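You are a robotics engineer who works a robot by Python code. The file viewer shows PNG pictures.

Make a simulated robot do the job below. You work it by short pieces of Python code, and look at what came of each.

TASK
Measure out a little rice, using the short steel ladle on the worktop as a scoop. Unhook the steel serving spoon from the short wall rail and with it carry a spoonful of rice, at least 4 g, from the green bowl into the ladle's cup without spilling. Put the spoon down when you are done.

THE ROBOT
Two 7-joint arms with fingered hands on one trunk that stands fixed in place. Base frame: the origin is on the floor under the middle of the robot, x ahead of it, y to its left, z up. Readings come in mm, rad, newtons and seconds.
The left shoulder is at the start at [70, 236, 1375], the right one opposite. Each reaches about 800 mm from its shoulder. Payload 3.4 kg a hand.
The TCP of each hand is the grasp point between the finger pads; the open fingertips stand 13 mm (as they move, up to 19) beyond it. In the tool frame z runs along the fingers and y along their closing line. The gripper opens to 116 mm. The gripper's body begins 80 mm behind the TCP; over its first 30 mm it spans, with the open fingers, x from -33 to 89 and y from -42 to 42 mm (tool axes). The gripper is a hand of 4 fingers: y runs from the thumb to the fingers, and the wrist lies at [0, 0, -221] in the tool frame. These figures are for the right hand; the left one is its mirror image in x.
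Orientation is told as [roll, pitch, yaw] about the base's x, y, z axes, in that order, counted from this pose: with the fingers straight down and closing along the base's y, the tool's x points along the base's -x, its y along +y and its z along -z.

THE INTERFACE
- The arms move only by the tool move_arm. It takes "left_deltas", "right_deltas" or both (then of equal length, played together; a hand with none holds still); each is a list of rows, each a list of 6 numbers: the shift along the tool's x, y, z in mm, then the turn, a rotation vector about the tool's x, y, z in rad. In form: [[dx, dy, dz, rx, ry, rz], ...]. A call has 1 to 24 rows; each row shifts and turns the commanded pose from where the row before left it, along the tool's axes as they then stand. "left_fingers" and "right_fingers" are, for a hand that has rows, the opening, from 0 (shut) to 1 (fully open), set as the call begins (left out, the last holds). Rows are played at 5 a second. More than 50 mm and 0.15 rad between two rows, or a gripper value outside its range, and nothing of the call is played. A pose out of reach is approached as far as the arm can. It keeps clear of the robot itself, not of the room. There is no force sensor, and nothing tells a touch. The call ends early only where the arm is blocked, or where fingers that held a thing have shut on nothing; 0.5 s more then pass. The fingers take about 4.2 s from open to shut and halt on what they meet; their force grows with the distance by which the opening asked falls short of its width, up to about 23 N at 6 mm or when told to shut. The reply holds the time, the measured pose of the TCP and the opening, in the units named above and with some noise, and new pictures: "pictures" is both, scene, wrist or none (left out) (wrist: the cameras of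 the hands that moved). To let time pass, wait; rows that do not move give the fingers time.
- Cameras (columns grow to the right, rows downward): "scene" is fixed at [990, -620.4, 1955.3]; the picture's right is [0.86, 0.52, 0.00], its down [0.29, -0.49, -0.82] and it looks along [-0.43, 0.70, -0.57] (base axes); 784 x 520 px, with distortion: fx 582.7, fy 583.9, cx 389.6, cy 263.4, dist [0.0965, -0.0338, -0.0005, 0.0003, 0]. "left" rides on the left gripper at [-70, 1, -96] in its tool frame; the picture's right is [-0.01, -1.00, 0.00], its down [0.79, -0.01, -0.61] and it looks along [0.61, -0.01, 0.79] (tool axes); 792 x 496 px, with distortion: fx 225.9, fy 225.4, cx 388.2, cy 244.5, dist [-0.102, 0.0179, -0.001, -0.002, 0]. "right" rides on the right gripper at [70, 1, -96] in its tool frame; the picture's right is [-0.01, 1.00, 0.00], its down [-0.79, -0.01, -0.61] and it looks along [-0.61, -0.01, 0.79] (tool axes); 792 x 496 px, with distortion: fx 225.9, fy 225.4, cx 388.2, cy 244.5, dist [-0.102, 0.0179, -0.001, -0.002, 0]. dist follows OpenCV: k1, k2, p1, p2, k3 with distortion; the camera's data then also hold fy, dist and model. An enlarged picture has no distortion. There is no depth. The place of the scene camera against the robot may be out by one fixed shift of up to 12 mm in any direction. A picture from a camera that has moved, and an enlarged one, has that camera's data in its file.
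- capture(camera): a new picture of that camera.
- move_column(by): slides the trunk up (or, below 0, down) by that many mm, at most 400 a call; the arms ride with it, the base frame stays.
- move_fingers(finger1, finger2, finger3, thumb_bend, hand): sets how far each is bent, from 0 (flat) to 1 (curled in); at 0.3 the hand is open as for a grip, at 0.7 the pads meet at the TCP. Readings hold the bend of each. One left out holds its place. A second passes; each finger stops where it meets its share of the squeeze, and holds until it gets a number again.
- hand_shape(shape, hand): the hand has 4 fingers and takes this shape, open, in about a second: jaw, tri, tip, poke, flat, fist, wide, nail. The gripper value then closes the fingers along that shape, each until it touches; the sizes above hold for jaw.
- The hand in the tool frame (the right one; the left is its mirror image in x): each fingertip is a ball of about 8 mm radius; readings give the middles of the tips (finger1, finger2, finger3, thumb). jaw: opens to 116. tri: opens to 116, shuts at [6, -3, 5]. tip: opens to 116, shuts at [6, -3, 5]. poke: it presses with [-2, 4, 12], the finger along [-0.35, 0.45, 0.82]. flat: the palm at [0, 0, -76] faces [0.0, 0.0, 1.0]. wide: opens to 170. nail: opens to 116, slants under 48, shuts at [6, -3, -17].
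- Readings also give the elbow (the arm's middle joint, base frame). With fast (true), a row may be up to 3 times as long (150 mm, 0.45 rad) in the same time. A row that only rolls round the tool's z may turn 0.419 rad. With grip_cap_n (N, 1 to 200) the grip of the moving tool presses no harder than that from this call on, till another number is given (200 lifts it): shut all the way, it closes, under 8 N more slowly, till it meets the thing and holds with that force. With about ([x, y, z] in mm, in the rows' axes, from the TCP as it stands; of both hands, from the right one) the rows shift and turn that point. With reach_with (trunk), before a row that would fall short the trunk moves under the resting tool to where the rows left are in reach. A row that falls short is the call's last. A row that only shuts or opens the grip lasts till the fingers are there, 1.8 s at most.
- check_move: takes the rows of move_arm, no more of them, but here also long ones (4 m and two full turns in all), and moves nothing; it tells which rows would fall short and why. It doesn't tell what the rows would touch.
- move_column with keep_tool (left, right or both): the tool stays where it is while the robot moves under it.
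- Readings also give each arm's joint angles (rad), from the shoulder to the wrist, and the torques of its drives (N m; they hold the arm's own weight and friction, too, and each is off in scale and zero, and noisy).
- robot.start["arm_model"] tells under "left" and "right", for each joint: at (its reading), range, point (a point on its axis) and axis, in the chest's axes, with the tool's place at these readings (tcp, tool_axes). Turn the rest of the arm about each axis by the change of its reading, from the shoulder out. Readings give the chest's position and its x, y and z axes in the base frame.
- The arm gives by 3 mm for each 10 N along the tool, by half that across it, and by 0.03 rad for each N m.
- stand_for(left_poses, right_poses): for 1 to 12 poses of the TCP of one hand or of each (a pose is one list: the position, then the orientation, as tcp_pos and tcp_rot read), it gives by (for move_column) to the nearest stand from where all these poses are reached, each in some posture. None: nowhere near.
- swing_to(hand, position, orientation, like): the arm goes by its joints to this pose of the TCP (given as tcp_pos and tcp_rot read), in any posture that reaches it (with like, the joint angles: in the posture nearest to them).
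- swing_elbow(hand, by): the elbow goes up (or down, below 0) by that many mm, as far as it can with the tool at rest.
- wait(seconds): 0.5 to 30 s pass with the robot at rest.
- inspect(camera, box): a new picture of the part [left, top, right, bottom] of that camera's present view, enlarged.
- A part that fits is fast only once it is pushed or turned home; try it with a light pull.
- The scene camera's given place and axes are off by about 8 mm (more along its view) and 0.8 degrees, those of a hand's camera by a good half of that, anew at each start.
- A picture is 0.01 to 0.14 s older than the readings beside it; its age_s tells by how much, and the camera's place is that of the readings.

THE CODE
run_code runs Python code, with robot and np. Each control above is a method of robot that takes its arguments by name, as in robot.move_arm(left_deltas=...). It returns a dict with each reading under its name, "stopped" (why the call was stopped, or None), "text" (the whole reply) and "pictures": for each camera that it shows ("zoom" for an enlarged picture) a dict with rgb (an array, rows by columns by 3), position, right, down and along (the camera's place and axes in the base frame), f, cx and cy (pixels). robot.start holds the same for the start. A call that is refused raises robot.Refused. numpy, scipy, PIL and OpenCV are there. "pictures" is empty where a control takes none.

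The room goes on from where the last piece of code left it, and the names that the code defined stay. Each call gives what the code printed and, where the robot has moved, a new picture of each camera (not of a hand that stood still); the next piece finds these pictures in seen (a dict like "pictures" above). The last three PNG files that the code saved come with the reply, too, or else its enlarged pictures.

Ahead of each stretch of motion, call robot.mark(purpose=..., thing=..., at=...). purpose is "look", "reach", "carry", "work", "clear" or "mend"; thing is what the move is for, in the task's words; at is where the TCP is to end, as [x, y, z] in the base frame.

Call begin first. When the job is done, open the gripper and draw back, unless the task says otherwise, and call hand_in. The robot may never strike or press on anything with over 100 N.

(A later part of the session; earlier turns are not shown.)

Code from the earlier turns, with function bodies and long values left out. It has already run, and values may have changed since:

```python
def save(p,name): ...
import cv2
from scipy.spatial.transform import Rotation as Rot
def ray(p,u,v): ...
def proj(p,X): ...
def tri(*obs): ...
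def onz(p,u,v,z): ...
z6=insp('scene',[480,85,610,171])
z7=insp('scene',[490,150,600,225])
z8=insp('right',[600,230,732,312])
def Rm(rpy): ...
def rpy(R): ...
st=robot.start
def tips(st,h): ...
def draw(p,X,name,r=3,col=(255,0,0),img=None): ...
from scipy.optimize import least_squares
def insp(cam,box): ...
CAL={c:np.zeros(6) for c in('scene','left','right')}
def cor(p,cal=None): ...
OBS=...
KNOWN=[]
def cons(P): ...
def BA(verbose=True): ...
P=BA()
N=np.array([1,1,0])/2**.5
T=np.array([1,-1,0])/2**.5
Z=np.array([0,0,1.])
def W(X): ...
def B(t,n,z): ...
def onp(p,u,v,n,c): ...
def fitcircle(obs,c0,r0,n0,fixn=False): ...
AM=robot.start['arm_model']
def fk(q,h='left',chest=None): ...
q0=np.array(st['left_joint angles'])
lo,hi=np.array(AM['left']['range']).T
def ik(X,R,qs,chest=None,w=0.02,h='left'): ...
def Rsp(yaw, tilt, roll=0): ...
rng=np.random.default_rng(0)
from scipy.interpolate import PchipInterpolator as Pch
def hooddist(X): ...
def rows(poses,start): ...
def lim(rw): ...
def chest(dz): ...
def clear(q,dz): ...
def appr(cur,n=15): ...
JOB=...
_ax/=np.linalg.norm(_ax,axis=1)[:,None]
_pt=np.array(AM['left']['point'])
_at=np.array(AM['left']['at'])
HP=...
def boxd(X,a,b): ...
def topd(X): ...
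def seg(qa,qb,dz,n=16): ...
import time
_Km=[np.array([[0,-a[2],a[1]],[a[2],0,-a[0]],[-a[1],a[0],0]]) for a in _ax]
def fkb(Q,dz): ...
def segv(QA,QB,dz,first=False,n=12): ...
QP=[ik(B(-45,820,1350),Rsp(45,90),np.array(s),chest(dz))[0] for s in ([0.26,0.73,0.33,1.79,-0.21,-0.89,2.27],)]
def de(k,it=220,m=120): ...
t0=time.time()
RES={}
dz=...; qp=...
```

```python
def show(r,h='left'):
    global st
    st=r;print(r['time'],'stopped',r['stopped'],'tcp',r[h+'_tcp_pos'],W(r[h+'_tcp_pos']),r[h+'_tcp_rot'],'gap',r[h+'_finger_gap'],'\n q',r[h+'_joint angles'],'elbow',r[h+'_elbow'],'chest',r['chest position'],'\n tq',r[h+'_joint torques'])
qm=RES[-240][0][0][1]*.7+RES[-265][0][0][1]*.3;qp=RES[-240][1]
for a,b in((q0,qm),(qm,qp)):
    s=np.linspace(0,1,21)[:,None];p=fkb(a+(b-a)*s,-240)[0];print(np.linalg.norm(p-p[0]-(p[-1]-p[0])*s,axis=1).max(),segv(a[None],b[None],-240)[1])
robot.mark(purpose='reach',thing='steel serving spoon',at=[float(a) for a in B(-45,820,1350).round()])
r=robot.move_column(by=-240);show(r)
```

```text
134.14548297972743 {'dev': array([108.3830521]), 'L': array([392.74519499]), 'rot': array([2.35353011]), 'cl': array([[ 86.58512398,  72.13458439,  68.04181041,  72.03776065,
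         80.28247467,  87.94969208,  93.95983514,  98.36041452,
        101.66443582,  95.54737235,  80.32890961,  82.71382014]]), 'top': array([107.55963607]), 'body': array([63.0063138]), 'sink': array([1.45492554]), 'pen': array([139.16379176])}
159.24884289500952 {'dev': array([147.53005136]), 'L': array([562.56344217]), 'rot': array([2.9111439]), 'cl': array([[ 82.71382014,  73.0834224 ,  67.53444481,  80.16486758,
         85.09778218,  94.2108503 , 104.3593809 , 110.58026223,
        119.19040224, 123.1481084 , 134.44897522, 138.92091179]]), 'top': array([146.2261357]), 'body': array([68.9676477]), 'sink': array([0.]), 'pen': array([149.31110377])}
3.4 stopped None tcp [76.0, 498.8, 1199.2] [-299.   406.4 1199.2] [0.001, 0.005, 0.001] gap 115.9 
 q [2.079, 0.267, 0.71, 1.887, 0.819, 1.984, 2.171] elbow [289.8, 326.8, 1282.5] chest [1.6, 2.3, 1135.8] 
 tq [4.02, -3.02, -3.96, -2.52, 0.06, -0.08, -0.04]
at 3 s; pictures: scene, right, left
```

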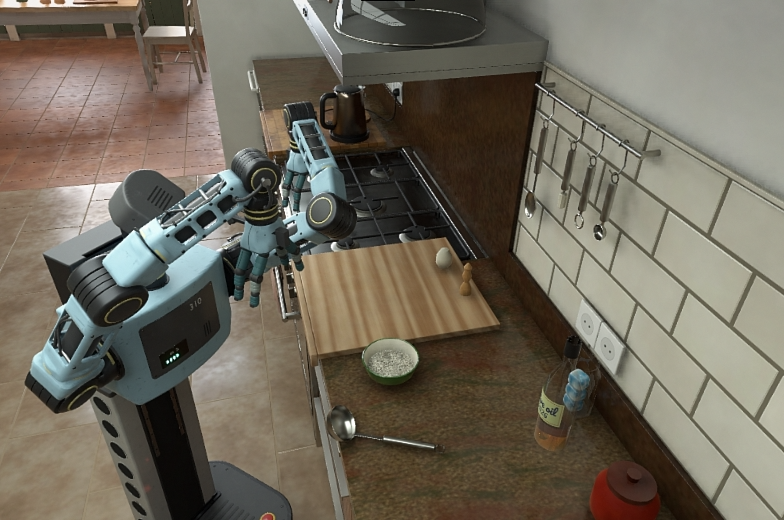

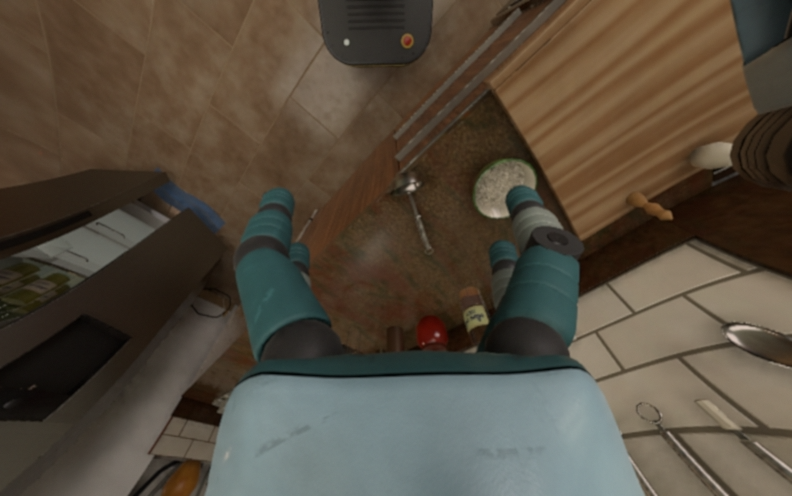

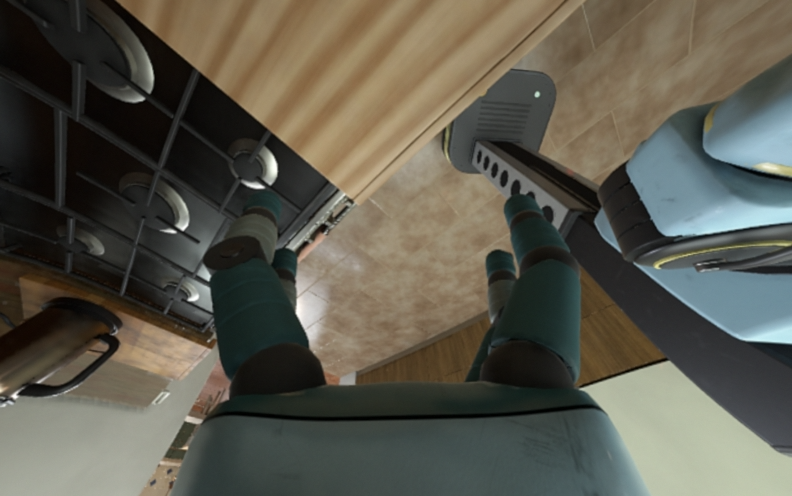

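```python
st1=st
y1=insp('right',[380,140,545,265]);y2=insp('right',[620,300,792,440]);y3=insp('scene',[200,190,380,310])
draw(cor(y1),[P[k] for k in('lring','lh0','lh1','lstem')],'a.png');print(proj(cor(y1),[P[k] for k in('lring','lh0','lh1','lstem')]))
draw(cor(y2),[P['stip']],'b.png');print(proj(cor(y2),P['stip']))
X=np.vstack([tips(st,'right'),tips(st,'left')]);draw(cor(y3),X,'c.png');print(proj(cor(y3),X))
```

```text
[[250.97381593 442.21287982]
 [206.53136096 309.95986113]
 [246.54276087 431.71432712]
 [178.40344167 224.95867351]]
[[497.43950605  98.82689726]]
[[369.21657899 313.0056348 ]
 [434.67154855 338.06639054]
 [236.90627622 492.95936745]
 [170.04412695 463.67805327]
 [543.62029169  -3.9750848 ]
 [496.86221119 -17.44099979]
 [369.6310464   66.35125265]
 [416.93644718  81.97409259]]
at 3 s; pictures: a.png, b.png, c.png
```

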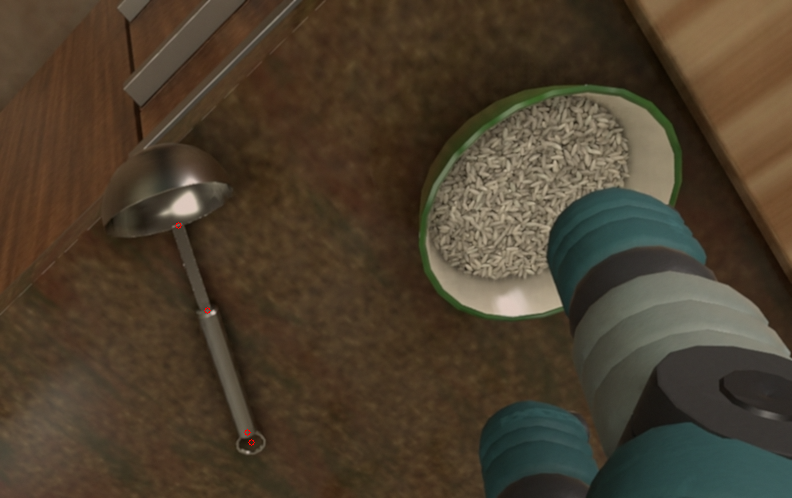

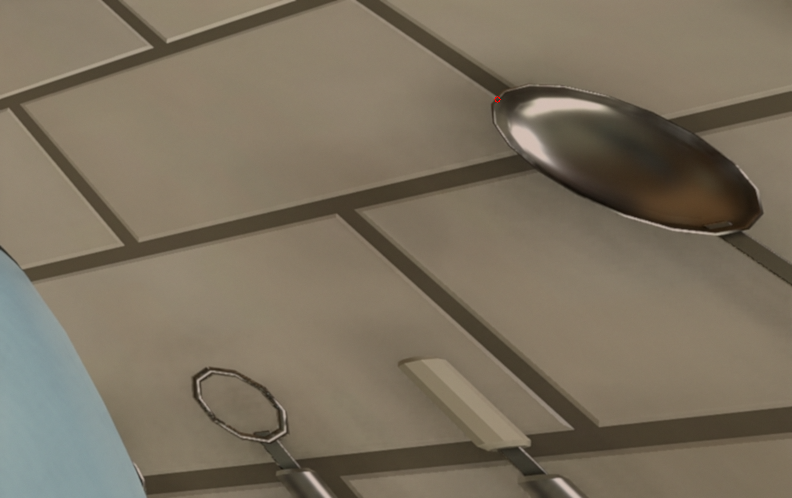

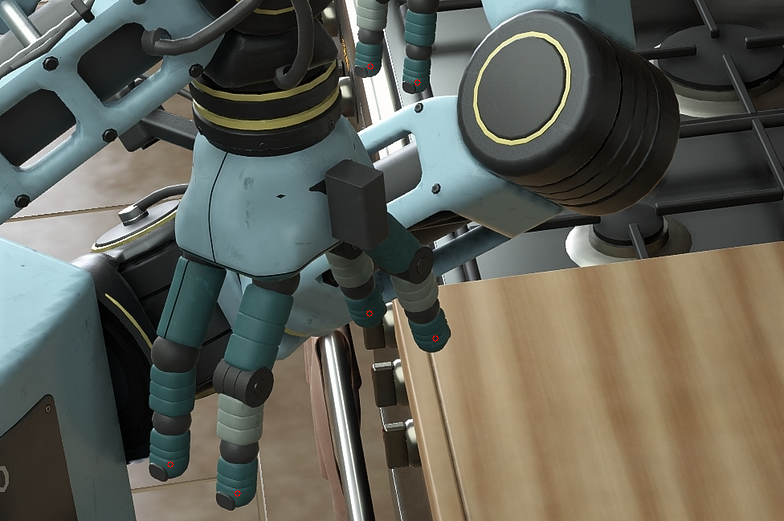

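```python
def fl(x): return [float(a) for a in x]
p,R,J=fk(qm,chest=chest(-240))
r=robot.swing_to(hand='left',position=fl(p),orientation=fl(rpy(R)),like=fl(qm));show(r);print(qm.round(2))
if r['stopped'] is None and np.abs(np.array(r['left_joint angles'])-qm).max()<0.2:
    CMD=(B(-48,820,1352),Rsp(45,90))
    r=robot.swing_to(hand='left',position=fl(CMD[0]),orientation=[0,-np.pi/2,np.pi/4],like=fl(qp));show(r);print(qp.round(2))
print(r['text'])
```

```text
Traceback (most recent call last):
  File "code23", line 4, in <module>
    r=robot.swing_to(hand='left',position=fl(p),orientation=fl(rpy(R)),like=fl(qm));show(r);print(qm.round(2))
Refused: it found no way there; nothing moved
at 3 s; pictures: scene
```

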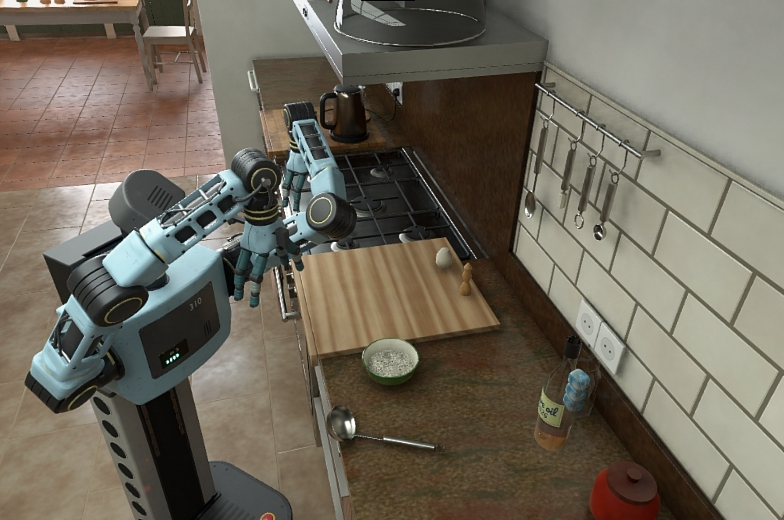

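```python
dz=-240;hi_=hi.copy();hi=hi.copy();hi[5]=1.55;hi[1]=1.42
rr=sorted([de(1,70) for _ in range(8)],key=lambda a:a[0]);hi=hi_;print([round(a[0]) for a in rr])
for c,x in rr[::2]:
    Qs=[q0,x,qp]
    for i in range(2):
        a=segv(Qs[i][None],Qs[i+1][None],dz,i==0)[1];p,R,J=fk(Qs[i+1],chest=chest(dz))
        print('   ',Qs[i+1].round(2),W(p),W(R[:,2]),{k:v[0].round(1).tolist() if k!='cl' else v[0][::2].round().tolist() for k,v in a.items()})
p,R,J=fk(qm,chest=chest(-240));print(rpy(R),np.abs(Rm(rpy(R))-R).max())
```

```text
[1972, 1979, 1985, 2275, 2275, 2275, 2276, 2276]
    [ 0.43  1.32  0.67  1.62 -0.17  1.45  1.8 ] [ -53.9  440.2 1409.3] [ 0.7 -0.6  0.2] {'dev': 149.8, 'L': 513.3, 'rot': 2.8, 'cl': [87.0, 73.0, 83.0, 96.0, 94.0, 73.0], 'top': 100.2, 'body': 40.1, 'sink': 0.7, 'pen': 40.9}
    [ 1.33  1.24 -0.55  1.6   0.29 -1.23  2.28] [ -44.9  820.  1349.9] [ 0.  1. -0.] {'dev': 160.0, 'L': 542.9, 'rot': 2.7, 'cl': [84.0, 75.0, 79.0, 87.0, 93.0, 118.0], 'top': 125.6, 'body': 51.9, 'sink': 0.0, 'pen': 0.5}
    [0.43 1.32 0.59 1.62 0.03 1.45 2.12] [ -64.1  429.7 1416.5] [ 0.6 -0.7  0.3] {'dev': 145.0, 'L': 500.6, 'rot': 2.9, 'cl': [87.0, 71.0, 78.0, 92.0, 86.0, 71.0], 'top': 100.0, 'body': 40.2, 'sink': 0.0, 'pen': 87.4}
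    [ 1.33  1.24 -0.55  1.6   0.29 -1.23  2.28] [ -44.9  820.  1349.9] [ 0.  1. -0.] {'dev': 152.0, 'L': 539.2, 'rot': 2.6, 'cl': [99.0, 79.0, 80.0, 89.0, 104.0, 126.0], 'top': 124.7, 'body': 72.5, 'sink': 0.0, 'pen': 0.0}
    [ 0.52  1.32  1.52  0.72  1.81 -1.19  2.62] [-461.7  726.5 1366. ] [0.3 0.6 0.7] {'dev': 159.9, 'L': 644.0, 'rot': 3.5, 'cl': [87.0, 89.0, 161.0, 163.0, 152.0, 113.0], 'top': 100.1, 'body': 131.1, 'sink': 0.0, 'pen': 132.3}
    [ 1.33  1.24 -0.55  1.6   0.29 -1.23  2.28] [ -44.9  820.  1349.9] [ 0.  1. -0.] {'dev': 61.7, 'L': 450.7, 'rot': 2.8, 'cl': [95.0, 82.0, 100.0, 107.0, 75.0, 94.0], 'top': 127.7, 'body': 265.3, 'sink': 17.8, 'pen': 0.0}
    [ 0.54  1.3   1.5   0.74  1.79 -1.16  2.75] [-460.8  734.5 1361.5] [0.3 0.6 0.7] {'dev': 159.5, 'L': 640.0, 'rot': 3.5, 'cl': [87.0, 88.0, 158.0, 155.0, 149.0, 120.0], 'top': 100.0, 'body': 131.1, 'sink': 0.0, 'pen': 137.4}
    [ 1.33  1.24 -0.55  1.6   0.29 -1.23  2.28] [ -44.9  820.  1349.9] [ 0.  1. -0.] {'dev': 57.7, 'L': 445.6, 'rot': 2.9, 'cl': [103.0, 83.0, 96.0, 106.0, 75.0, 94.0], 'top': 124.6, 'body': 265.3, 'sink': 14.9, 'pen': 0.0}
[1.92795363 0.85982425 2.83652953] 4.308278092424178e-05
at 3 s; pictures: none, as the robot has not moved
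```

```python
qm=rr[2][1]
p,R,J=fk(qm,chest=chest(-240))
r=robot.swing_to(hand='left',position=fl(p),orientation=fl(rpy(R)),like=fl(qm));show(r);print(qm.round(2))
if r['stopped'] is None and np.abs(np.array(r['left_joint angles'])-qm).max()<0.2:
    CMD=(B(-48,820,1352),Rsp(45,90))
    r=robot.swing_to(hand='left',position=fl(CMD[0]),orientation=[0,-np.pi/2,np.pi/4],like=fl(qp));show(r);print(qp.round(2))
print(r['text'])
```

```text
Traceback (most recent call last):
  File "code25", line 4, in <module>
    r=robot.swing_to(hand='left',position=fl(p),orientation=fl(rpy(R)),like=fl(qm));show(r);print(qm.round(2))
Refused: it found no way there; nothing moved
at 3 s; pictures: scene
```

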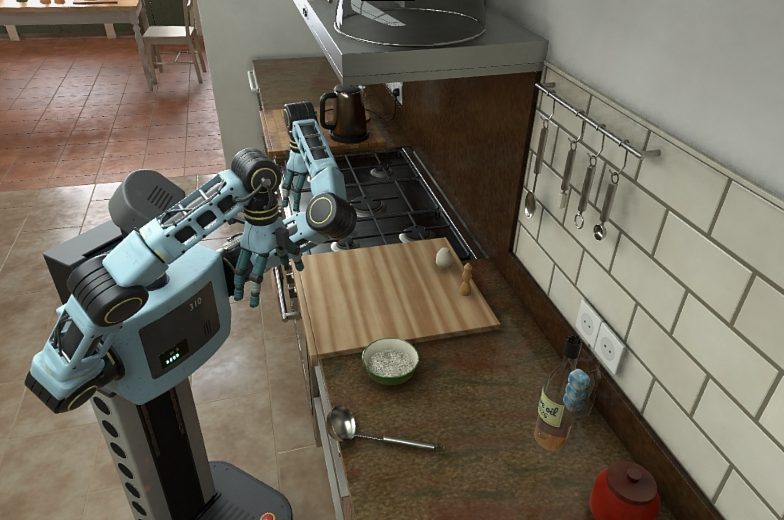

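```python
from scipy.interpolate import CubicSpline
def jac(q,dz):
    R=np.eye(3);p=np.zeros(3);A=[];C=[]
    for i in range(7):
        C.append(R@_pt[i]+p);A.append(R@_ax[i]);a=q[i]-_at[i];Ri=np.eye(3)+np.sin(a)*_Km[i]+(1-np.cos(a))*(_Km[i]@_Km[i])
        p=p+R@(_pt[i]-Ri@_pt[i]);R=R@Ri
    x=R@np.array(AM['left']['tcp'])+p;A=np.array(A)
    return x+chest(dz),R@np.array(AM['left']['tool_axes']).T,np.vstack([np.cross(A,x-np.array(C)).T/300,A.T])
def follow(poses,q,dz):
    Q=[];E=[]
    for X,R in poses:
        for it in range(25):
            x,Rr,J=jac(q,dz);e=np.r_[(X-x)/300,Rot.from_matrix(R@Rr.T).as_rotvec()]
            if np.linalg.norm(e)<1e-3: break
            d=J.T@np.linalg.solve(J@J.T+1e-4*np.eye(6),e);d*=min(1,.08/np.abs(d).max());q=np.clip(q+d,lo,hi)
        Q.append(q);E.append(np.linalg.norm(e))
    return np.array(Q),np.array(E)
def resample(ps,Rs,dp=46,dr=.14):
    d=np.maximum(np.linalg.norm(np.diff(ps,axis=0),axis=1)/dp,Rot.from_matrix(np.einsum('nji,njk->nik',Rs[:-1],Rs[1:])).magnitude()/dr)
    s=np.r_[0,np.cumsum(d)];n=int(np.ceil(s[-1]))
    return [(ps[i],Rot.from_matrix(Rs[i]).as_matrix()) for i in [np.abs(s-a).argmin() for a in np.linspace(0,s[-1],n+1)[1:]]]
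q0=np.array(st['left_joint angles']);cur=(np.array(st['left_tcp_pos']),Rm(st['left_tcp_rot']))
for sd in ([1.5,-.2,1.2,1.6,-.8,-1,1.],[1.25,0.1,.8,1.6,-.5,-1.1,1.2]):
    qb,e=ik(B(-48,820,1352),Rsp(45,90),np.array(sd),chest(dz));print(qb.round(2),W(fk(qb,chest=chest(dz))[2][3]))
    for qa in ([1.55,-.1,1.3,1.85,.9,0,1.8],[1.4,-.1,1.3,1.85,.3,0,1.6]):
        Qd=Pch([0,.6,1],np.array([q0,qa,qb]))(np.linspace(0,1,1500));p,R,J=fkb(Qd,dz);poses=resample(p,R)
        Q,E=follow(poses,q0,dz);print(len(poses),Q[-1].round(2),E.max().round(3),np.array([clear(q,dz) for q in Q]).min(0),round(np.linalg.norm(np.diff(p,axis=0),axis=1).sum()))
        print(W(p[::150]).tolist())
        sub=poses[::-1][::2][::-1]
        print(robot.check_move(left_deltas=rows(sub+JOB[:1],cur))['text'][:260])
```

```text
[ 1.64 -0.16  0.95  1.6  -0.7  -0.91  0.83] [  90.4  395.  1172.3]
37 [ 1.23  0.37  0.38  1.6   2.81  1.22 -1.71] 0.212 [  80   86 1130  504] 736
[[-297.1, 403.9, 1201.6], [-349.0, 445.3, 1179.4], [-386.2, 499.7, 1177.7], [-401.4, 562.2, 1189.4], [-392.9, 625.5, 1209.9], [-364.4, 681.2, 1238.9], [-322.8, 721.6, 1278.8], [-260.8, 754.6, 1329.3], [-167.9, 793.8, 1364.7], [-79.5, 822.4, 1364.8]]
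every row is in reach
left fingertips at the last pose, as now bent (base frame): [[595.0, 760.0, 1375.0], [595.0, 760.0, 1337.0], [688.0, 666.0, 1338.0], [688.0, 666.0, 1376.0]]
35 [ 1.99 -0.31  1.37  1.6  -0.82 -0.67  0.49] 0.001 [  78  136 1131  502] 739
[[-297.1, 403.9, 1201.6], [-347.0, 435.2, 1181.9], [-385.3, 476.9, 1187.6], [-401.5, 533.9, 1206.4], [-391.5, 602.9, 1225.2], [-358.1, 673.6, 1237.5], [-309.6, 735.0, 1245.6], [-243.8, 787.0, 1257.9], [-162.5, 825.1, 1276.5], [-88.5, 837.2, 1305.7]]
every row is in reach
left fingertips at the last pose, as now bent (base frame): [[595.0, 760.0, 1375.0], [595.0, 760.0, 1337.0], [688.0, 667.0, 1337.0], [688.0, 667.0, 1375.0]]
[ 1.39  0.09  0.63  1.6  -0.52 -1.1   1.15] [  45.1  438.2 1110.1]
37 [ 1.23  0.38  0.37  1.6   2.82  1.22 -1.7 ] 0.551 [  80   68 1124  506] 748
[[-297.1, 403.9, 1201.6], [-336.4, 453.6, 1171.2], [-366.4, 510.6, 1161.8], [-382.0, 570.7, 1172.5], [-379.9, 629.3, 1199.5], [-359.2, 681.2, 1237.3], [-322.8, 721.6, 1278.8], [-262.0, 753.6, 1335.5], [-164.6, 787.1, 1385.0], [-72.9, 815.1, 1384.6]]
every row is in reach
left fingertips at the last pose, as now bent (base frame): [[595.0, 760.0, 1375.0], [595.0, 760.0, 1337.0], [688.0, 666.0, 1338.0], [688.0, 666.0, 1376.0]]
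35 [ 1.88 -0.28  1.23  1.6  -0.8  -0.75  0.6 ] 0.001 [  79  120 1122  503] 711
[[-297.1, 403.9, 1201.6], [-335.1, 440.8, 1173.2], [-368.5, 483.5, 1170.6], [-386.2, 538.4, 1187.4], [-380.7, 604.4, 1211.5], [-352.4, 673.5, 1232.1], [-309.6, 735.0, 1245.6], [-249.7, 785.5, 1271.4], [-171.2, 819.0, 1311.0], [-95.4, 829.2, 1341.6]]
every row is in reach
left fingertips at the last pose, as now bent (base frame): [[595.0, 760.0, 1376.0], [595.0, 760.0, 1338.0], [688.0, 667.0, 1338.0], [688.0, 667.0, 1376.0]]
at 3 s; pictures: scene
```

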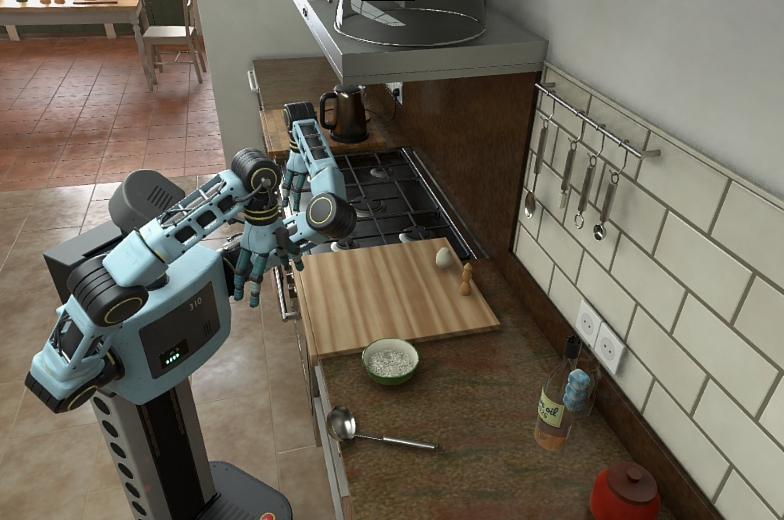

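```python
for i,q in enumerate(Q):
    if i%2==0: print(i,q.round(2),W(fk(q,chest=chest(dz))[2][3]),W(fk(q,chest=chest(dz))[2][5]))
print(len(sub));print(robot.check_move(left_deltas=rows(sub+JOB,cur))['text'][:300])
```

```text
0 [2.01 0.26 0.76 1.89 0.83 1.91 2.13] [ -18.8  439.6 1265.4] [-286.6  428.6 1410.5]
2 [1.87 0.23 0.85 1.89 0.85 1.76 2.05] [  -2.5  448.3 1232.7] [-265.4  471.8 1385.1]
4 [1.74 0.2  0.92 1.89 0.87 1.6  1.97] [  11.9  452.3 1198.9] [-243.   508.1 1356.5]
6 [1.62 0.16 0.98 1.88 0.89 1.45 1.9 ] [  23.5  452.1 1165.6] [-221.2  537.2 1326.1]
8 [1.51 0.13 1.02 1.88 0.9  1.28 1.82] [  32.1  448.7 1134.5] [-201.6  559.4 1295.9]
10 [1.41 0.09 1.05 1.88 0.92 1.12 1.73] [  37.9  442.8 1106.3] [-184.5  575.9 1266.8]
12 [1.32 0.07 1.07 1.87 0.93 0.95 1.63] [  41.8  435.7 1082.7] [-170.2  587.6 1240.5]
14 [1.26 0.04 1.09 1.87 0.95 0.76 1.52] [  44.8  428.2 1064.9] [-158.9  595.7 1217.9]
16 [1.22 0.01 1.12 1.86 0.97 0.56 1.38] [  49.1  421.1 1054.9] [-149.9  601.2 1199.4]
18 [ 1.24 -0.03  1.16  1.86  0.99  0.33  1.19] [  58.   415.3 1059.2] [-143.7  604.9 1186.8]
20 [ 1.38 -0.1   1.29  1.85  0.96  0.02  0.96] [  75.   410.  1093.4] [-140.2  607.5 1181. ]
22 [ 1.58 -0.14  1.43  1.84  0.74 -0.27  0.84] [  84.4  405.1 1143.4] [-136.8  610.3 1186.6]
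24 [ 1.69 -0.15  1.46  1.81  0.47 -0.45  0.8 ] [  85.4  400.9 1171.2] [-130.4  613.7 1204.7]
26 [ 1.75 -0.16  1.44  1.77  0.23 -0.57  0.75] [  85.9  396.  1189.3] [-120.9  616.  1231. ]
28 [ 1.8  -0.18  1.4   1.73 -0.01 -0.66  0.69] [  87.4  389.5 1203.1] [-108.1  616.  1261.5]
30 [ 1.84 -0.21  1.35  1.69 -0.26 -0.71  0.64] [  90.1  381.5 1214.2] [ -91.6  613.  1293.5]
32 [ 1.86 -0.24  1.29  1.65 -0.52 -0.74  0.61] [  94.   372.2 1222.4] [ -71.5  606.9 1324.5]
34 [ 1.88 -0.28  1.23  1.6  -0.8  -0.75  0.6 ] [  98.9  362.7 1226.7] [ -48.   598.6 1352. ]
18
every row is in reach
left fingertips at the last pose, as now bent (base frame): [[536.0, 172.0, 1075.0], [517.0, 168.0, 1042.0], [551.0, 40.0, 1042.0], [569.0, 45.0, 1075.0]]
at 3 s; pictures: scene
```

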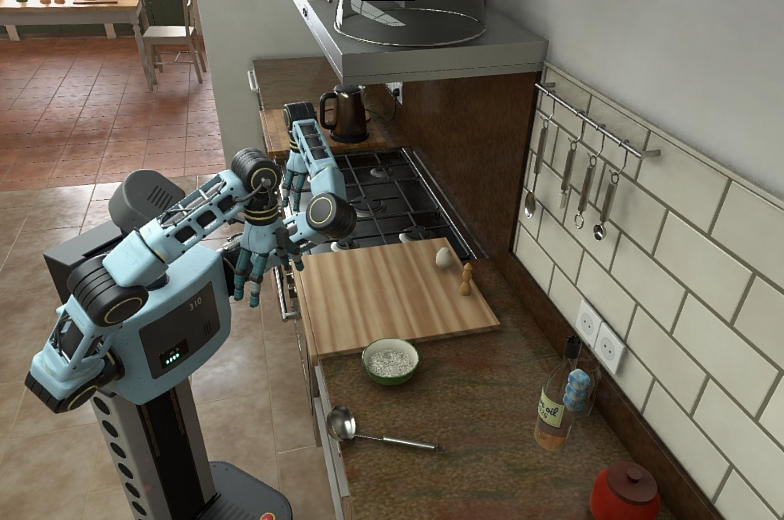

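```python
Qd=Pch([0,.6,1],np.array([q0,[1.5,-.1,1.3,1.85,.3,0,1.6],qb]))(np.linspace(0,1,1500));p,R,J=fkb(Qd,dz);poses=resample(p,R);poses[-1]=(B(-48,820,1352),Rsp(45,90))
Q,E=follow(poses,q0,dz);print(len(poses),Q[-1].round(2),E.max().round(3),np.array([clear(q,dz) for q in Q]).min(0),fkb(Q,dz)[2][:,3,2].min(),lim(rows(poses,cur)))
sub=poses[::-1][::2][::-1];txt=robot.check_move(left_deltas=rows(sub+JOB,cur))['text'];print(txt[:100])
CMD=cur
def go(poses,**kw):
    global CMD
    r=robot.move_arm(left_deltas=rows(poses,CMD),**kw);show(r);CMD=poses[-1]
    print(' err',(np.array(r['left_tcp_pos'])-CMD[0]).round(1),Rot.from_matrix(CMD[1].T@Rm(r['left_tcp_rot'])).as_rotvec().round(3))
    return r
if txt.startswith('every'):
    r=go(poses[:13],left_fingers=0.5);print(Q[12].round(2))
```

```text
35 [ 1.95 -0.3   1.32  1.6  -0.81 -0.7   0.53] 0.001 [  80  119 1127  502] 1079.543419882378 (np.float64(27.5), np.float64(0.141))
every row is in reach
left fingertips at the last pose, as now bent (base frame): [[536.0, 172.0, 10
6.6 stopped None tcp [133.2, 684.0, 1209.5] [-389.5  577.8 1209.5] [-1.147, 1.0, -1.973] gap 57.1 
 q [1.471, 0.019, 1.107, 1.883, 0.869, 0.841, 1.632] elbow [342.9, 263.5, 1121.9] chest [2.1, 2.6, 1135.5] 
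 tq [8.68, -0.04, -6.32, 0.23, -0.29, -0.76, -0.06]
 err [ 1.9 -0.4 -2.2] [-0.002 -0.003 -0.004]
[1.38 0.07 1.06 1.87 0.98 0.91 1.57]
at 7 s; pictures: scene, left
```

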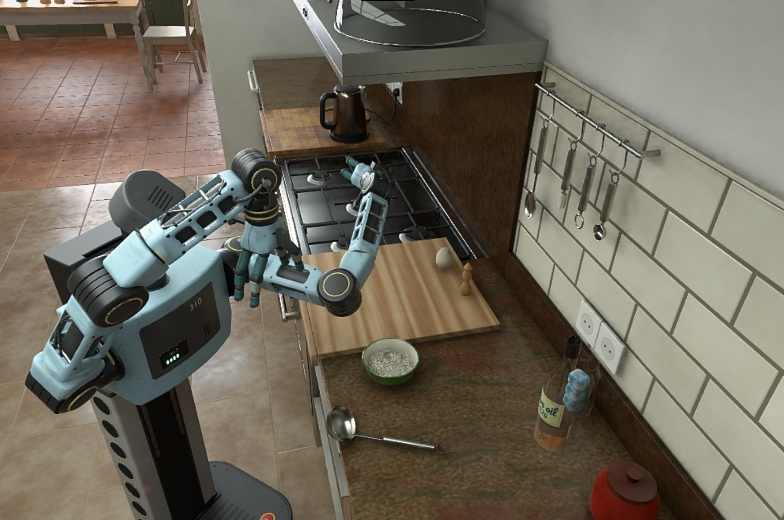

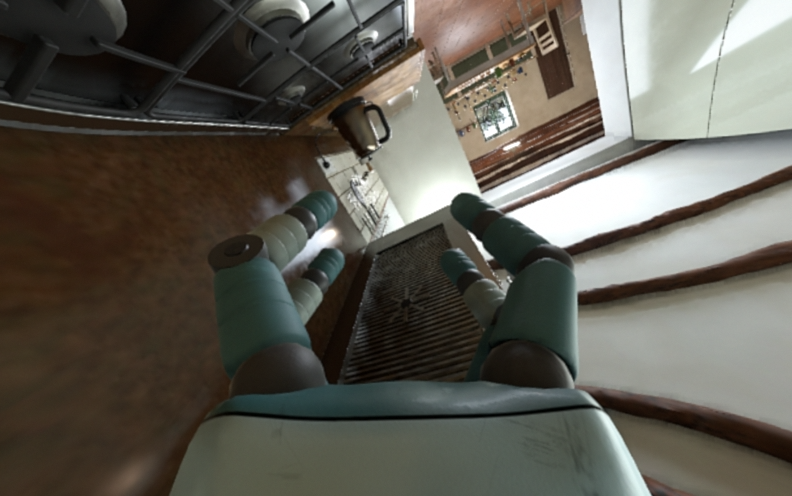

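```python
rest=poses[13:]
Q,E=follow(rest,np.array(st['left_joint angles']),dz);print(Q[-1].round(2),E.max())
txt=robot.check_move(left_deltas=rows(rest[::-1][::2][::-1]+JOB,CMD))['text'];print(txt[:100])
if txt.startswith('every') and Q[-1][5]<0:
    r=go(rest);print(r['left_fingertips'],r['left_bend'])
```

```text
[ 1.81 -0.25  1.16  1.6  -0.77 -0.79  0.66] 0.0009024748611740741
every row is in reach
left fingertips at the last pose, as now bent (base frame): [[542.0, 144.0, 10
11.7 stopped None tcp [546.6, 611.4, 1352.1] [ -45.8  818.8 1352.1] [0.546, -1.573, 0.244] gap 57.1 
 q [1.787, -0.257, 1.124, 1.613, -0.775, -0.81, 0.691] elbow [332.5, 189.5, 1206.4] chest [2.9, 0.9, 1137.1] 
 tq [11.7, -1.32, -6.44, -0.64, 0.49, 0.56, 0.01]
 err [ 0.7 -2.4  0.1] [-0.005 -0.002 -0.001]
[[-19.5, 37.4, 3.6], [19.3, 37.7, 3.3], [18.8, -37.3, 4.1], [-18.8, -36.6, 4.1]] [0.5, 0.5, 0.5, 0.5]
at 12 s; pictures: scene, left
```

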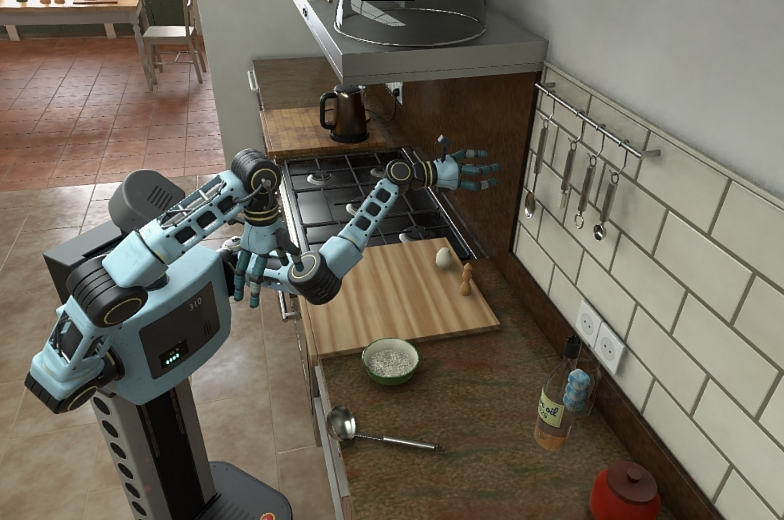

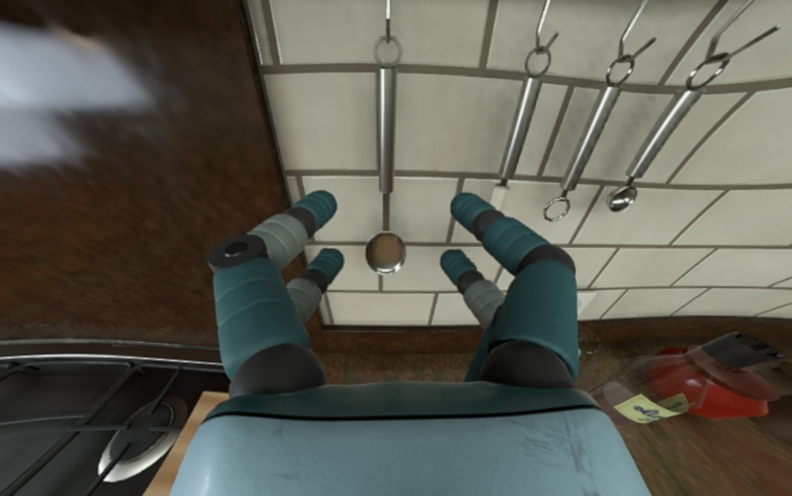

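```python
st2=st
x1=insp('left',[300,0,580,130]);x2=insp('left',[310,180,470,280]);x3=insp('scene',[430,110,600,225])
print(proj(cor(x1),[P[k] for k in('sring','hooktip','ring2')]));print(proj(cor(x2),[P[k] for k in('sh0','stip')]));print(proj(cor(x3),tips(st,'left')))
```

```text
[[232.57716152 237.29913056]
 [229.31178574 141.00162091]
 [647.26126688 244.83120807]]
[[364.18221403  61.4626936 ]
 [399.58009729 468.49077524]]
[[255.58022381 193.9939295 ]
 [248.00896584 260.59488182]
 [304.56394039 320.11654302]
 [311.81163012 252.9511742 ]]
at 12 s; pictures: 046_zoom.png, 047_zoom.png, 048_zoom.png
```

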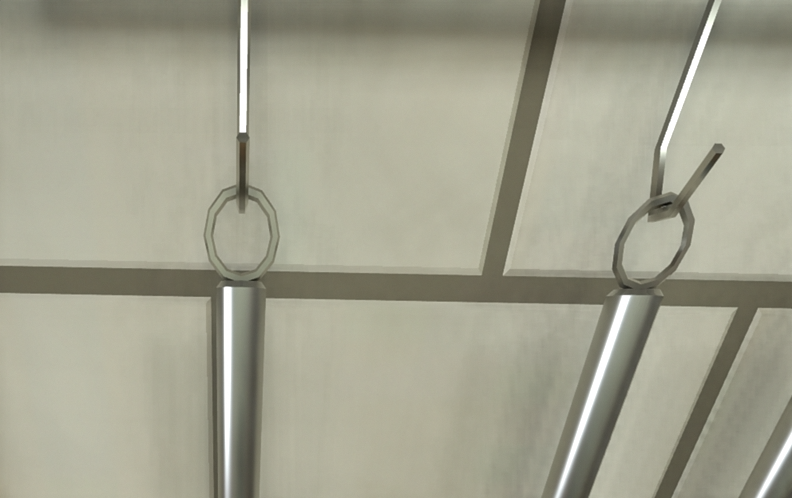

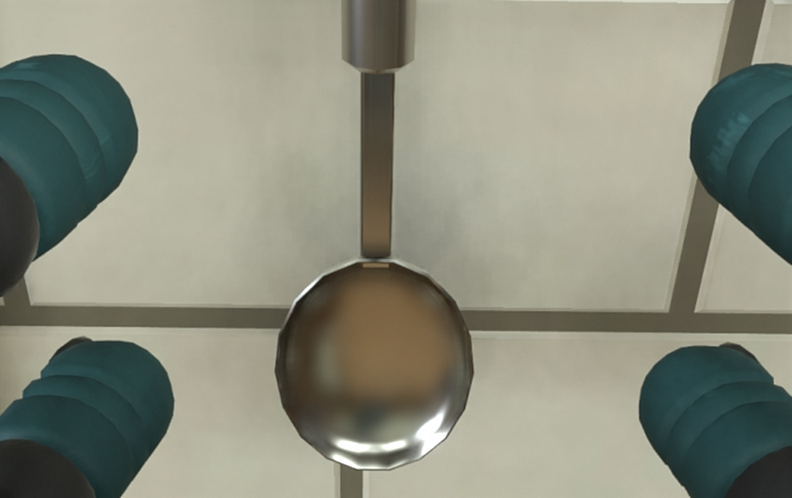

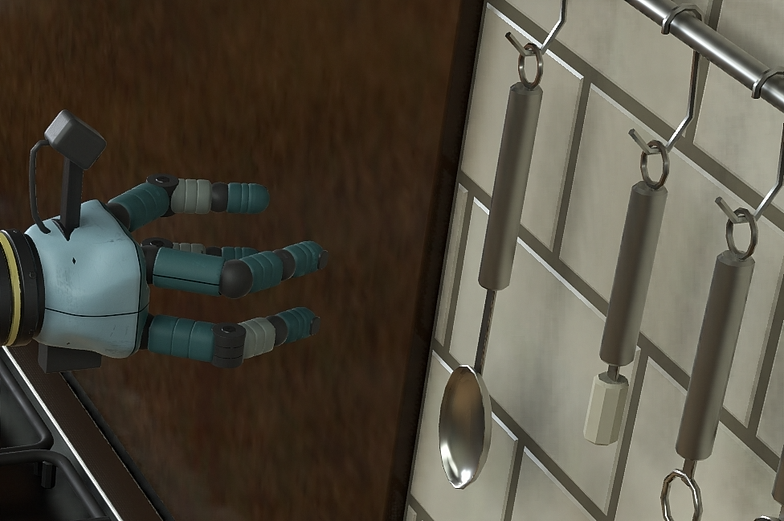

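```python
OBS['sring'].append((x1,242,234));OBS['hooktip'].append((x1,243,138));OBS['ring2'].append((x1,653,242));OBS['sh0'].append((x2,378,60))
OBS['hooktip2']=[(z6,534,323),(x1,718,148)]
del OBS['stip']
OBS['lring'].append((y1,251,442));OBS['lstem'].append((y1,180,226))
def cons(P):
    return [(P['sring'][2]-P['ring3'][2])/1,(P['ring2'][2]-P['ring3'][2])/1,(P['bc1'][2]-P['bc2'][2])/2,(P['bc1'][2]-P['bc3'][2])/2,((P['sring']-P['sh0'])@T)/1.,((P['sring']-P['ring3'])@N)/2.]
tl=tips(st2,'left')
for X,uv in zip(tl,[(58,133),(107,405),(707,410),(772,142)]): KNOWN.append((X,x2,*uv,1.0))
for X,uv in zip(tl[[0,2,3]],[(255,198),(304,321),(311,255)]): KNOWN.append((X,x3,*uv,1.2))
X=np.vstack([tips(st1,'right'),tips(st1,'left')])[[0,1,2,3,6,7]]
for X,uv in zip(X,[(367,310),(432,335),(236,492),(168,462),(368,64),(416,80)]): KNOWN.append((X,y3,*uv,1.5))
P=BA(False);print(CAL)
for k in ('sring','hooktip','sh0','ring2','hooktip2','tilec'): print(k,W(P[k]))
def curvefit(fn,x0,steps,obs,extra=lambda x:[]):
    def res(x):
        C=fn(x);r=[]
        for p,uvs in obs:
            q=proj(cor(p),C).astype(np.float32)
            r+=[cv2.pointPolygonTest(q,(float(u),float(v)),True) for u,v in uvs]
        return np.array(r+extra(x))
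    s=least_squares(res,x0,x_scale=steps,jac=lambda x:np.stack([(res(x+e)-res(x-e))/(2*e.sum()) for e in np.diag(steps)],1))
    return s.x,np.abs(s.fun).max().round(1)
th=np.linspace(0,2*np.pi,400)
def sprim(x):
    u=-Z*np.cos(x[5])-N*np.sin(x[5])
    return B(*x[:3])+np.outer(np.cos(th),u)*x[3]+np.outer(np.sin(th),T)*x[4]
sobs=[(x2,[(375,257),(275,370),(473,372),(370,470),(291,313),(460,315),(300,440),(443,442),(323,275),(428,276)]),
(z7,[(295,282),(257,360),(262,430),(285,471),(305,455),(324,395),(323,330),(273,298)]),
(y2,[(492,103),(520,85),(600,93),(700,138),(762,205),(735,234),(650,222),(550,178)]),
(z8,[(130,148),(165,110),(250,117),(321,175),(285,217),(215,212),(150,181)])]
xs,e=curvefit(sprim,[-50,952,1232,36,24,.2],[.1]*5+[.003],sobs);print(xs.round(2),e)
n0=P['sring']@N
for nm,p,uv in [('h l',x1,(217,290)),('h r',x1,(265,290)),('htop',x1,(241,283)),('ring l',x1,(205,234)),('ring in l',x1,(214,234)),('ring r',x1,(279,234)),('ringtop in',x1,(241,196)),('ringbot in',x1,(241,272)),('hookbot',x1,(242,212)),('h l',x2,(343,50)),('h r',x2,(414,50)),('stem l',x2,(361,250)),('stem r',x2,(392,250))]: print(nm,W(onp(p,*uv,N,n0)))
t0=P['sring']@T
for uv in [(369,193),(390,218),(414,216),(442,175),(447,95)]: print('hook',W(onp(z6,*uv,T,t0)))
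print('stem end',W(onp(z7,316,292,T,t0)),'back',W(onp(z7,336,365,T,t0+15)))
```

```text
{'scene': array([ 5.53126614e+00, -3.32749759e+00,  6.07562322e+00,  6.44027707e-04,
        1.44496072e-02, -2.15707304e-03]), 'left': array([-2.65205744e+00, -7.77254007e-01, -2.09132224e+00,  2.77034751e-03,
        2.26660968e-03, -2.04130302e-03]), 'right': array([-7.09273126e+00,  2.39457382e+00, -7.06522876e+00, -3.94153129e-03,
       -3.42715771e-03,  3.54132115e-03])}
sring [ -50.2  953.1 1445.1]
hooktip [ -50.3  938.  1463. ]
sh0 [ -50.5  953.8 1320.7]
ring2 [  79.   953.7 1444.8]
hooktip2 [  78.9  938.  1462.6]
tilec [-179.1  991.3 1001.7]
[-5.09500e+01  9.48830e+02  1.23249e+03  3.72400e+01  2.63500e+01
  1.00000e-02] 3.5
h l [ -58.1  953.1 1431.7]
h r [ -42.4  953.1 1431.9]
htop [ -50.3  953.1 1433.6]
ring l [ -61.6  953.1 1445.1]
ring in l [ -58.8  953.1 1445.2]
ring r [ -38.6  953.1 1445.4]
ringtop in [ -50.5  953.1 1453.7]
ringbot in [ -50.3  953.1 1436.3]
hookbot [ -50.2  953.1 1450.2]
h l [ -58.4  953.1 1323.1]
h r [ -42.5  953.1 1323.3]
stem l [ -54.5  953.1 1269.8]
stem r [ -46.6  953.1 1269.9]
hook [ -50.2  937.9 1463.1]
hook [ -50.2  948.6 1452.3]
hook [ -50.2  958.7 1452.2]
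hook [ -50.2  967.7 1467.8]
hook [ -50.2  964.  1499.4]
stem end [ -50.2  953.  1267.8] back [ -35.2  957.3 1245.2]
at 12 s; pictures: none, as the robot has not moved
```

```python
from scipy.spatial.transform import Slerp
def line(a,b,n,ease=True):
    s=np.linspace(0,1,n+1)[1:]
    if ease: s=.5*s+.5*(3*s**2-2*s**3)
    sl=Slerp([0,1],Rot.from_matrix([a[1],b[1]]))
    return [(a[0]+(b[0]-a[0])*u,sl(min(u,1)).as_matrix()) for u in s]
G=(B(-51,949,1355),Rsp(45,90))
robot.mark(purpose='reach',thing='steel serving spoon',at=fl(G[0].round()))
r=go(line(CMD,G,6),left_fingers=0.33);print(r['left_fingertips'])
x4=insp('left',[280,130,500,350]);x5=insp('scene',[460,110,620,225])
print(proj(cor(x5),tips(st,'left')),W(tips(st,'left')))
```

```text
14.2 stopped None tcp [636.2, 703.8, 1357.2] [ -47.8  947.5 1357.2] [-2.618, -1.565, -2.882] gap 36.7 
 q [1.883, 0.215, 1.173, 0.787, -0.969, -0.515, 1.044] elbow [315.9, 319.4, 1227.7] chest [3.0, 1.3, 1137.1] 
 tq [12.95, -2.15, -4.53, 0.48, 0.16, 0.68, 0.04]
 err [ 1.2 -3.3  2.2] [ 0.002 -0.005 -0.003]
[[-19.6, 26.9, 5.3], [19.0, 26.9, 4.9], [19.0, -27.3, 5.2], [-18.9, -26.2, 4.6]]
[[376.01626546 169.71599937]
 [365.09845751 235.76793868]
 [410.71324149 277.80649165]
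 [419.76454592 210.93827474]] [[ -74.7  952.8 1376.7]
 [ -74.6  952.6 1338.1]
 [ -20.4  952.8 1338.3]
 [ -21.6  952.  1376.2]]
at 14 s; pictures: scene, left, 050_zoom.png, 051_zoom.png
```

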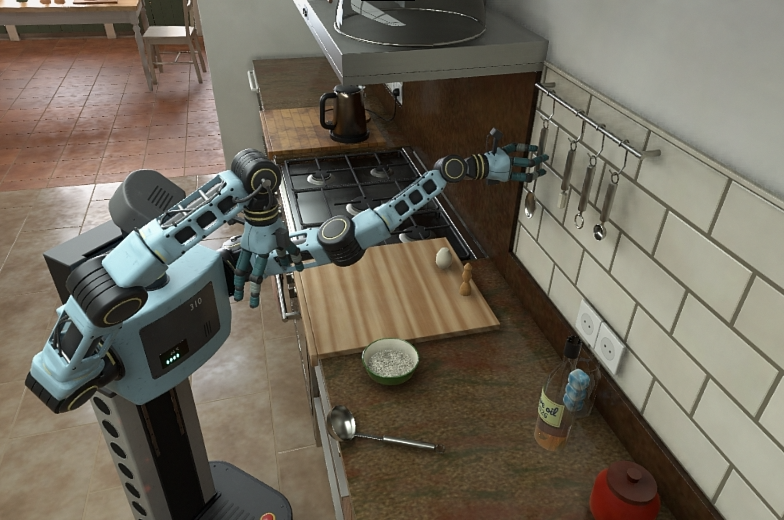

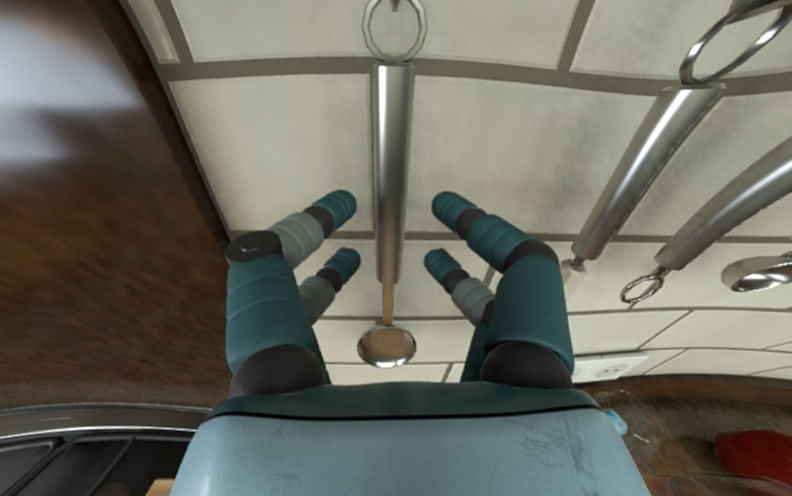

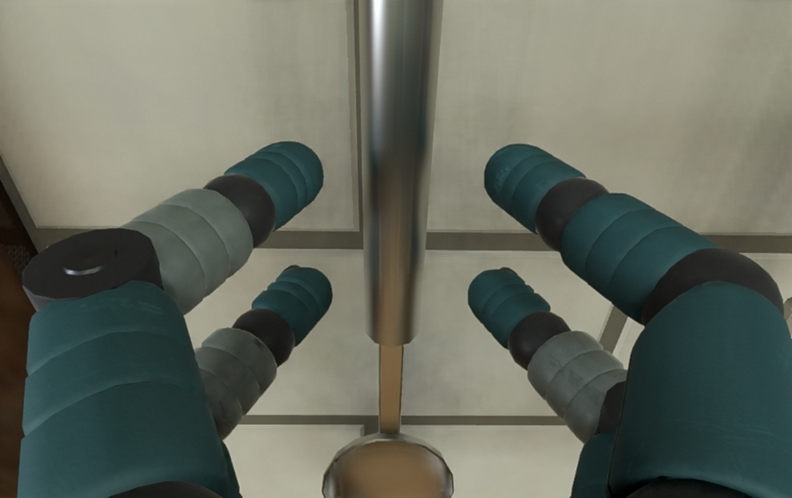

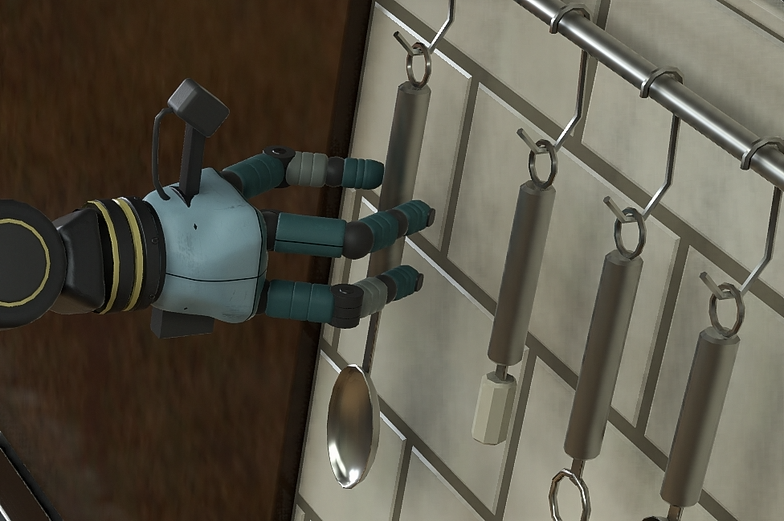

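```python
st3=st
x6=insp('scene',[505,135,575,182]);x7=insp('left',[330,0,640,110])
im=draw(cor(x6),tips(st,'left'),None);draw(cor(x6),[B(-50.3,953.3,z) for z in (1376,1338)],'a.png',img=im,col=(0,255,0));print(proj(cor(x6),tips(st,'left')),proj(cor(x6),[B(-50.3,953.3,1376),B(-50.3,954.3,1376),B(-49.3,953.3,1376)]))
draw(cor(x7),[P['sring'],B(-50.3,953.1,1433.6)],'b.png');print(proj(cor(x7),[P['sring']]))
```

```text
[[349.26017686 138.37788495]
 [322.62612916 299.51192503]
 [433.90362542 402.06518765]
 [455.98432836 238.93983425]] [[400.98411251 185.6623081 ]
 [405.17698597 185.2342966 ]
 [403.06289549 187.50187672]]
[[162.78479571 190.06742768]]
at 14 s; pictures: a.png, b.png
```

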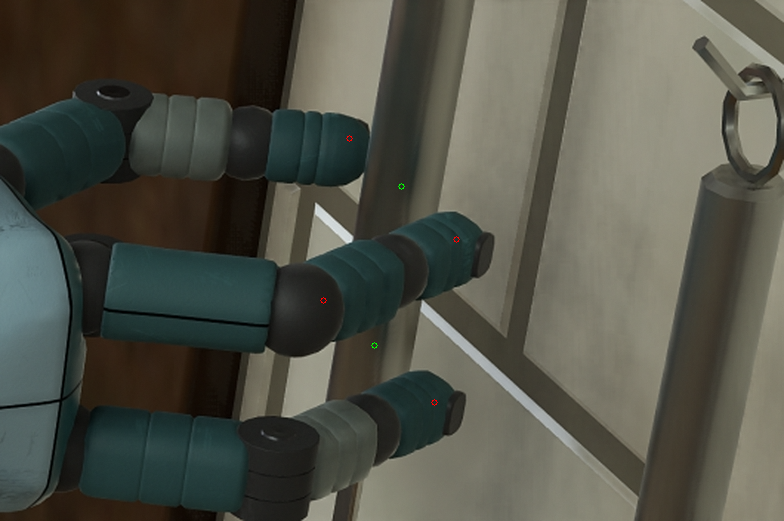

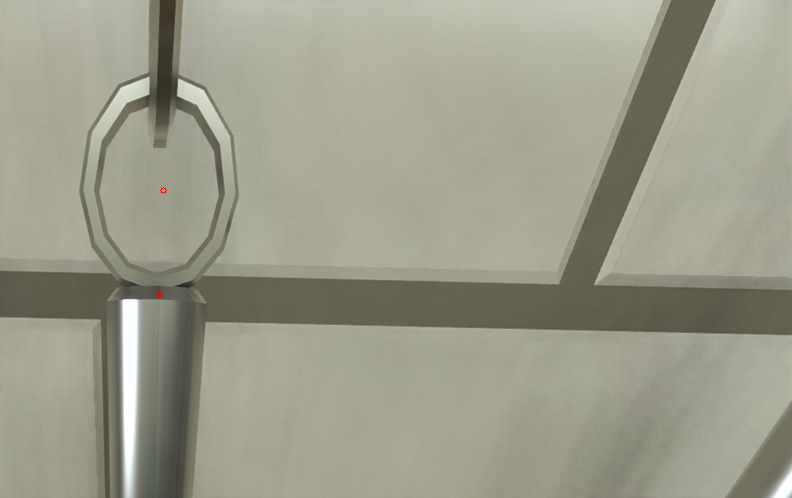

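```python
G=(CMD[0]+B(-2,3,0),CMD[1])
r=go([G]*6,left_fingers=0.0);print(r['left_fingertips'],r['left_bend'])
x8=insp('scene',[490,105,610,185]);x9=insp('left',[280,0,520,150]);x10=insp('left',[290,170,490,380])
```

```text
15.8 stopped None tcp [635.9, 706.7, 1357.4] [ -50.1  949.4 1357.4] [-2.902, -1.567, -2.601] gap 8.2 
 q [1.887, 0.234, 1.169, 0.756, -0.981, -0.508, 1.059] elbow [313.2, 322.4, 1229.0] chest [3.2, 1.3, 1137.1] 
 tq [12.51, -2.06, -4.18, 0.81, 0.15, 0.72, 0.07]
 err [ 0.2 -3.9  2.4] [ 0.005 -0.004 -0.001]
[[-19.2, 14.3, 5.0], [19.4, 13.5, 4.8], [19.2, -11.3, 3.9], [-19.0, -11.0, 4.7]] [0.66, 0.66, 0.68, 0.68]
at 16 s; pictures: scene, left, 056_zoom.png, 057_zoom.png, 058_zoom.png
```

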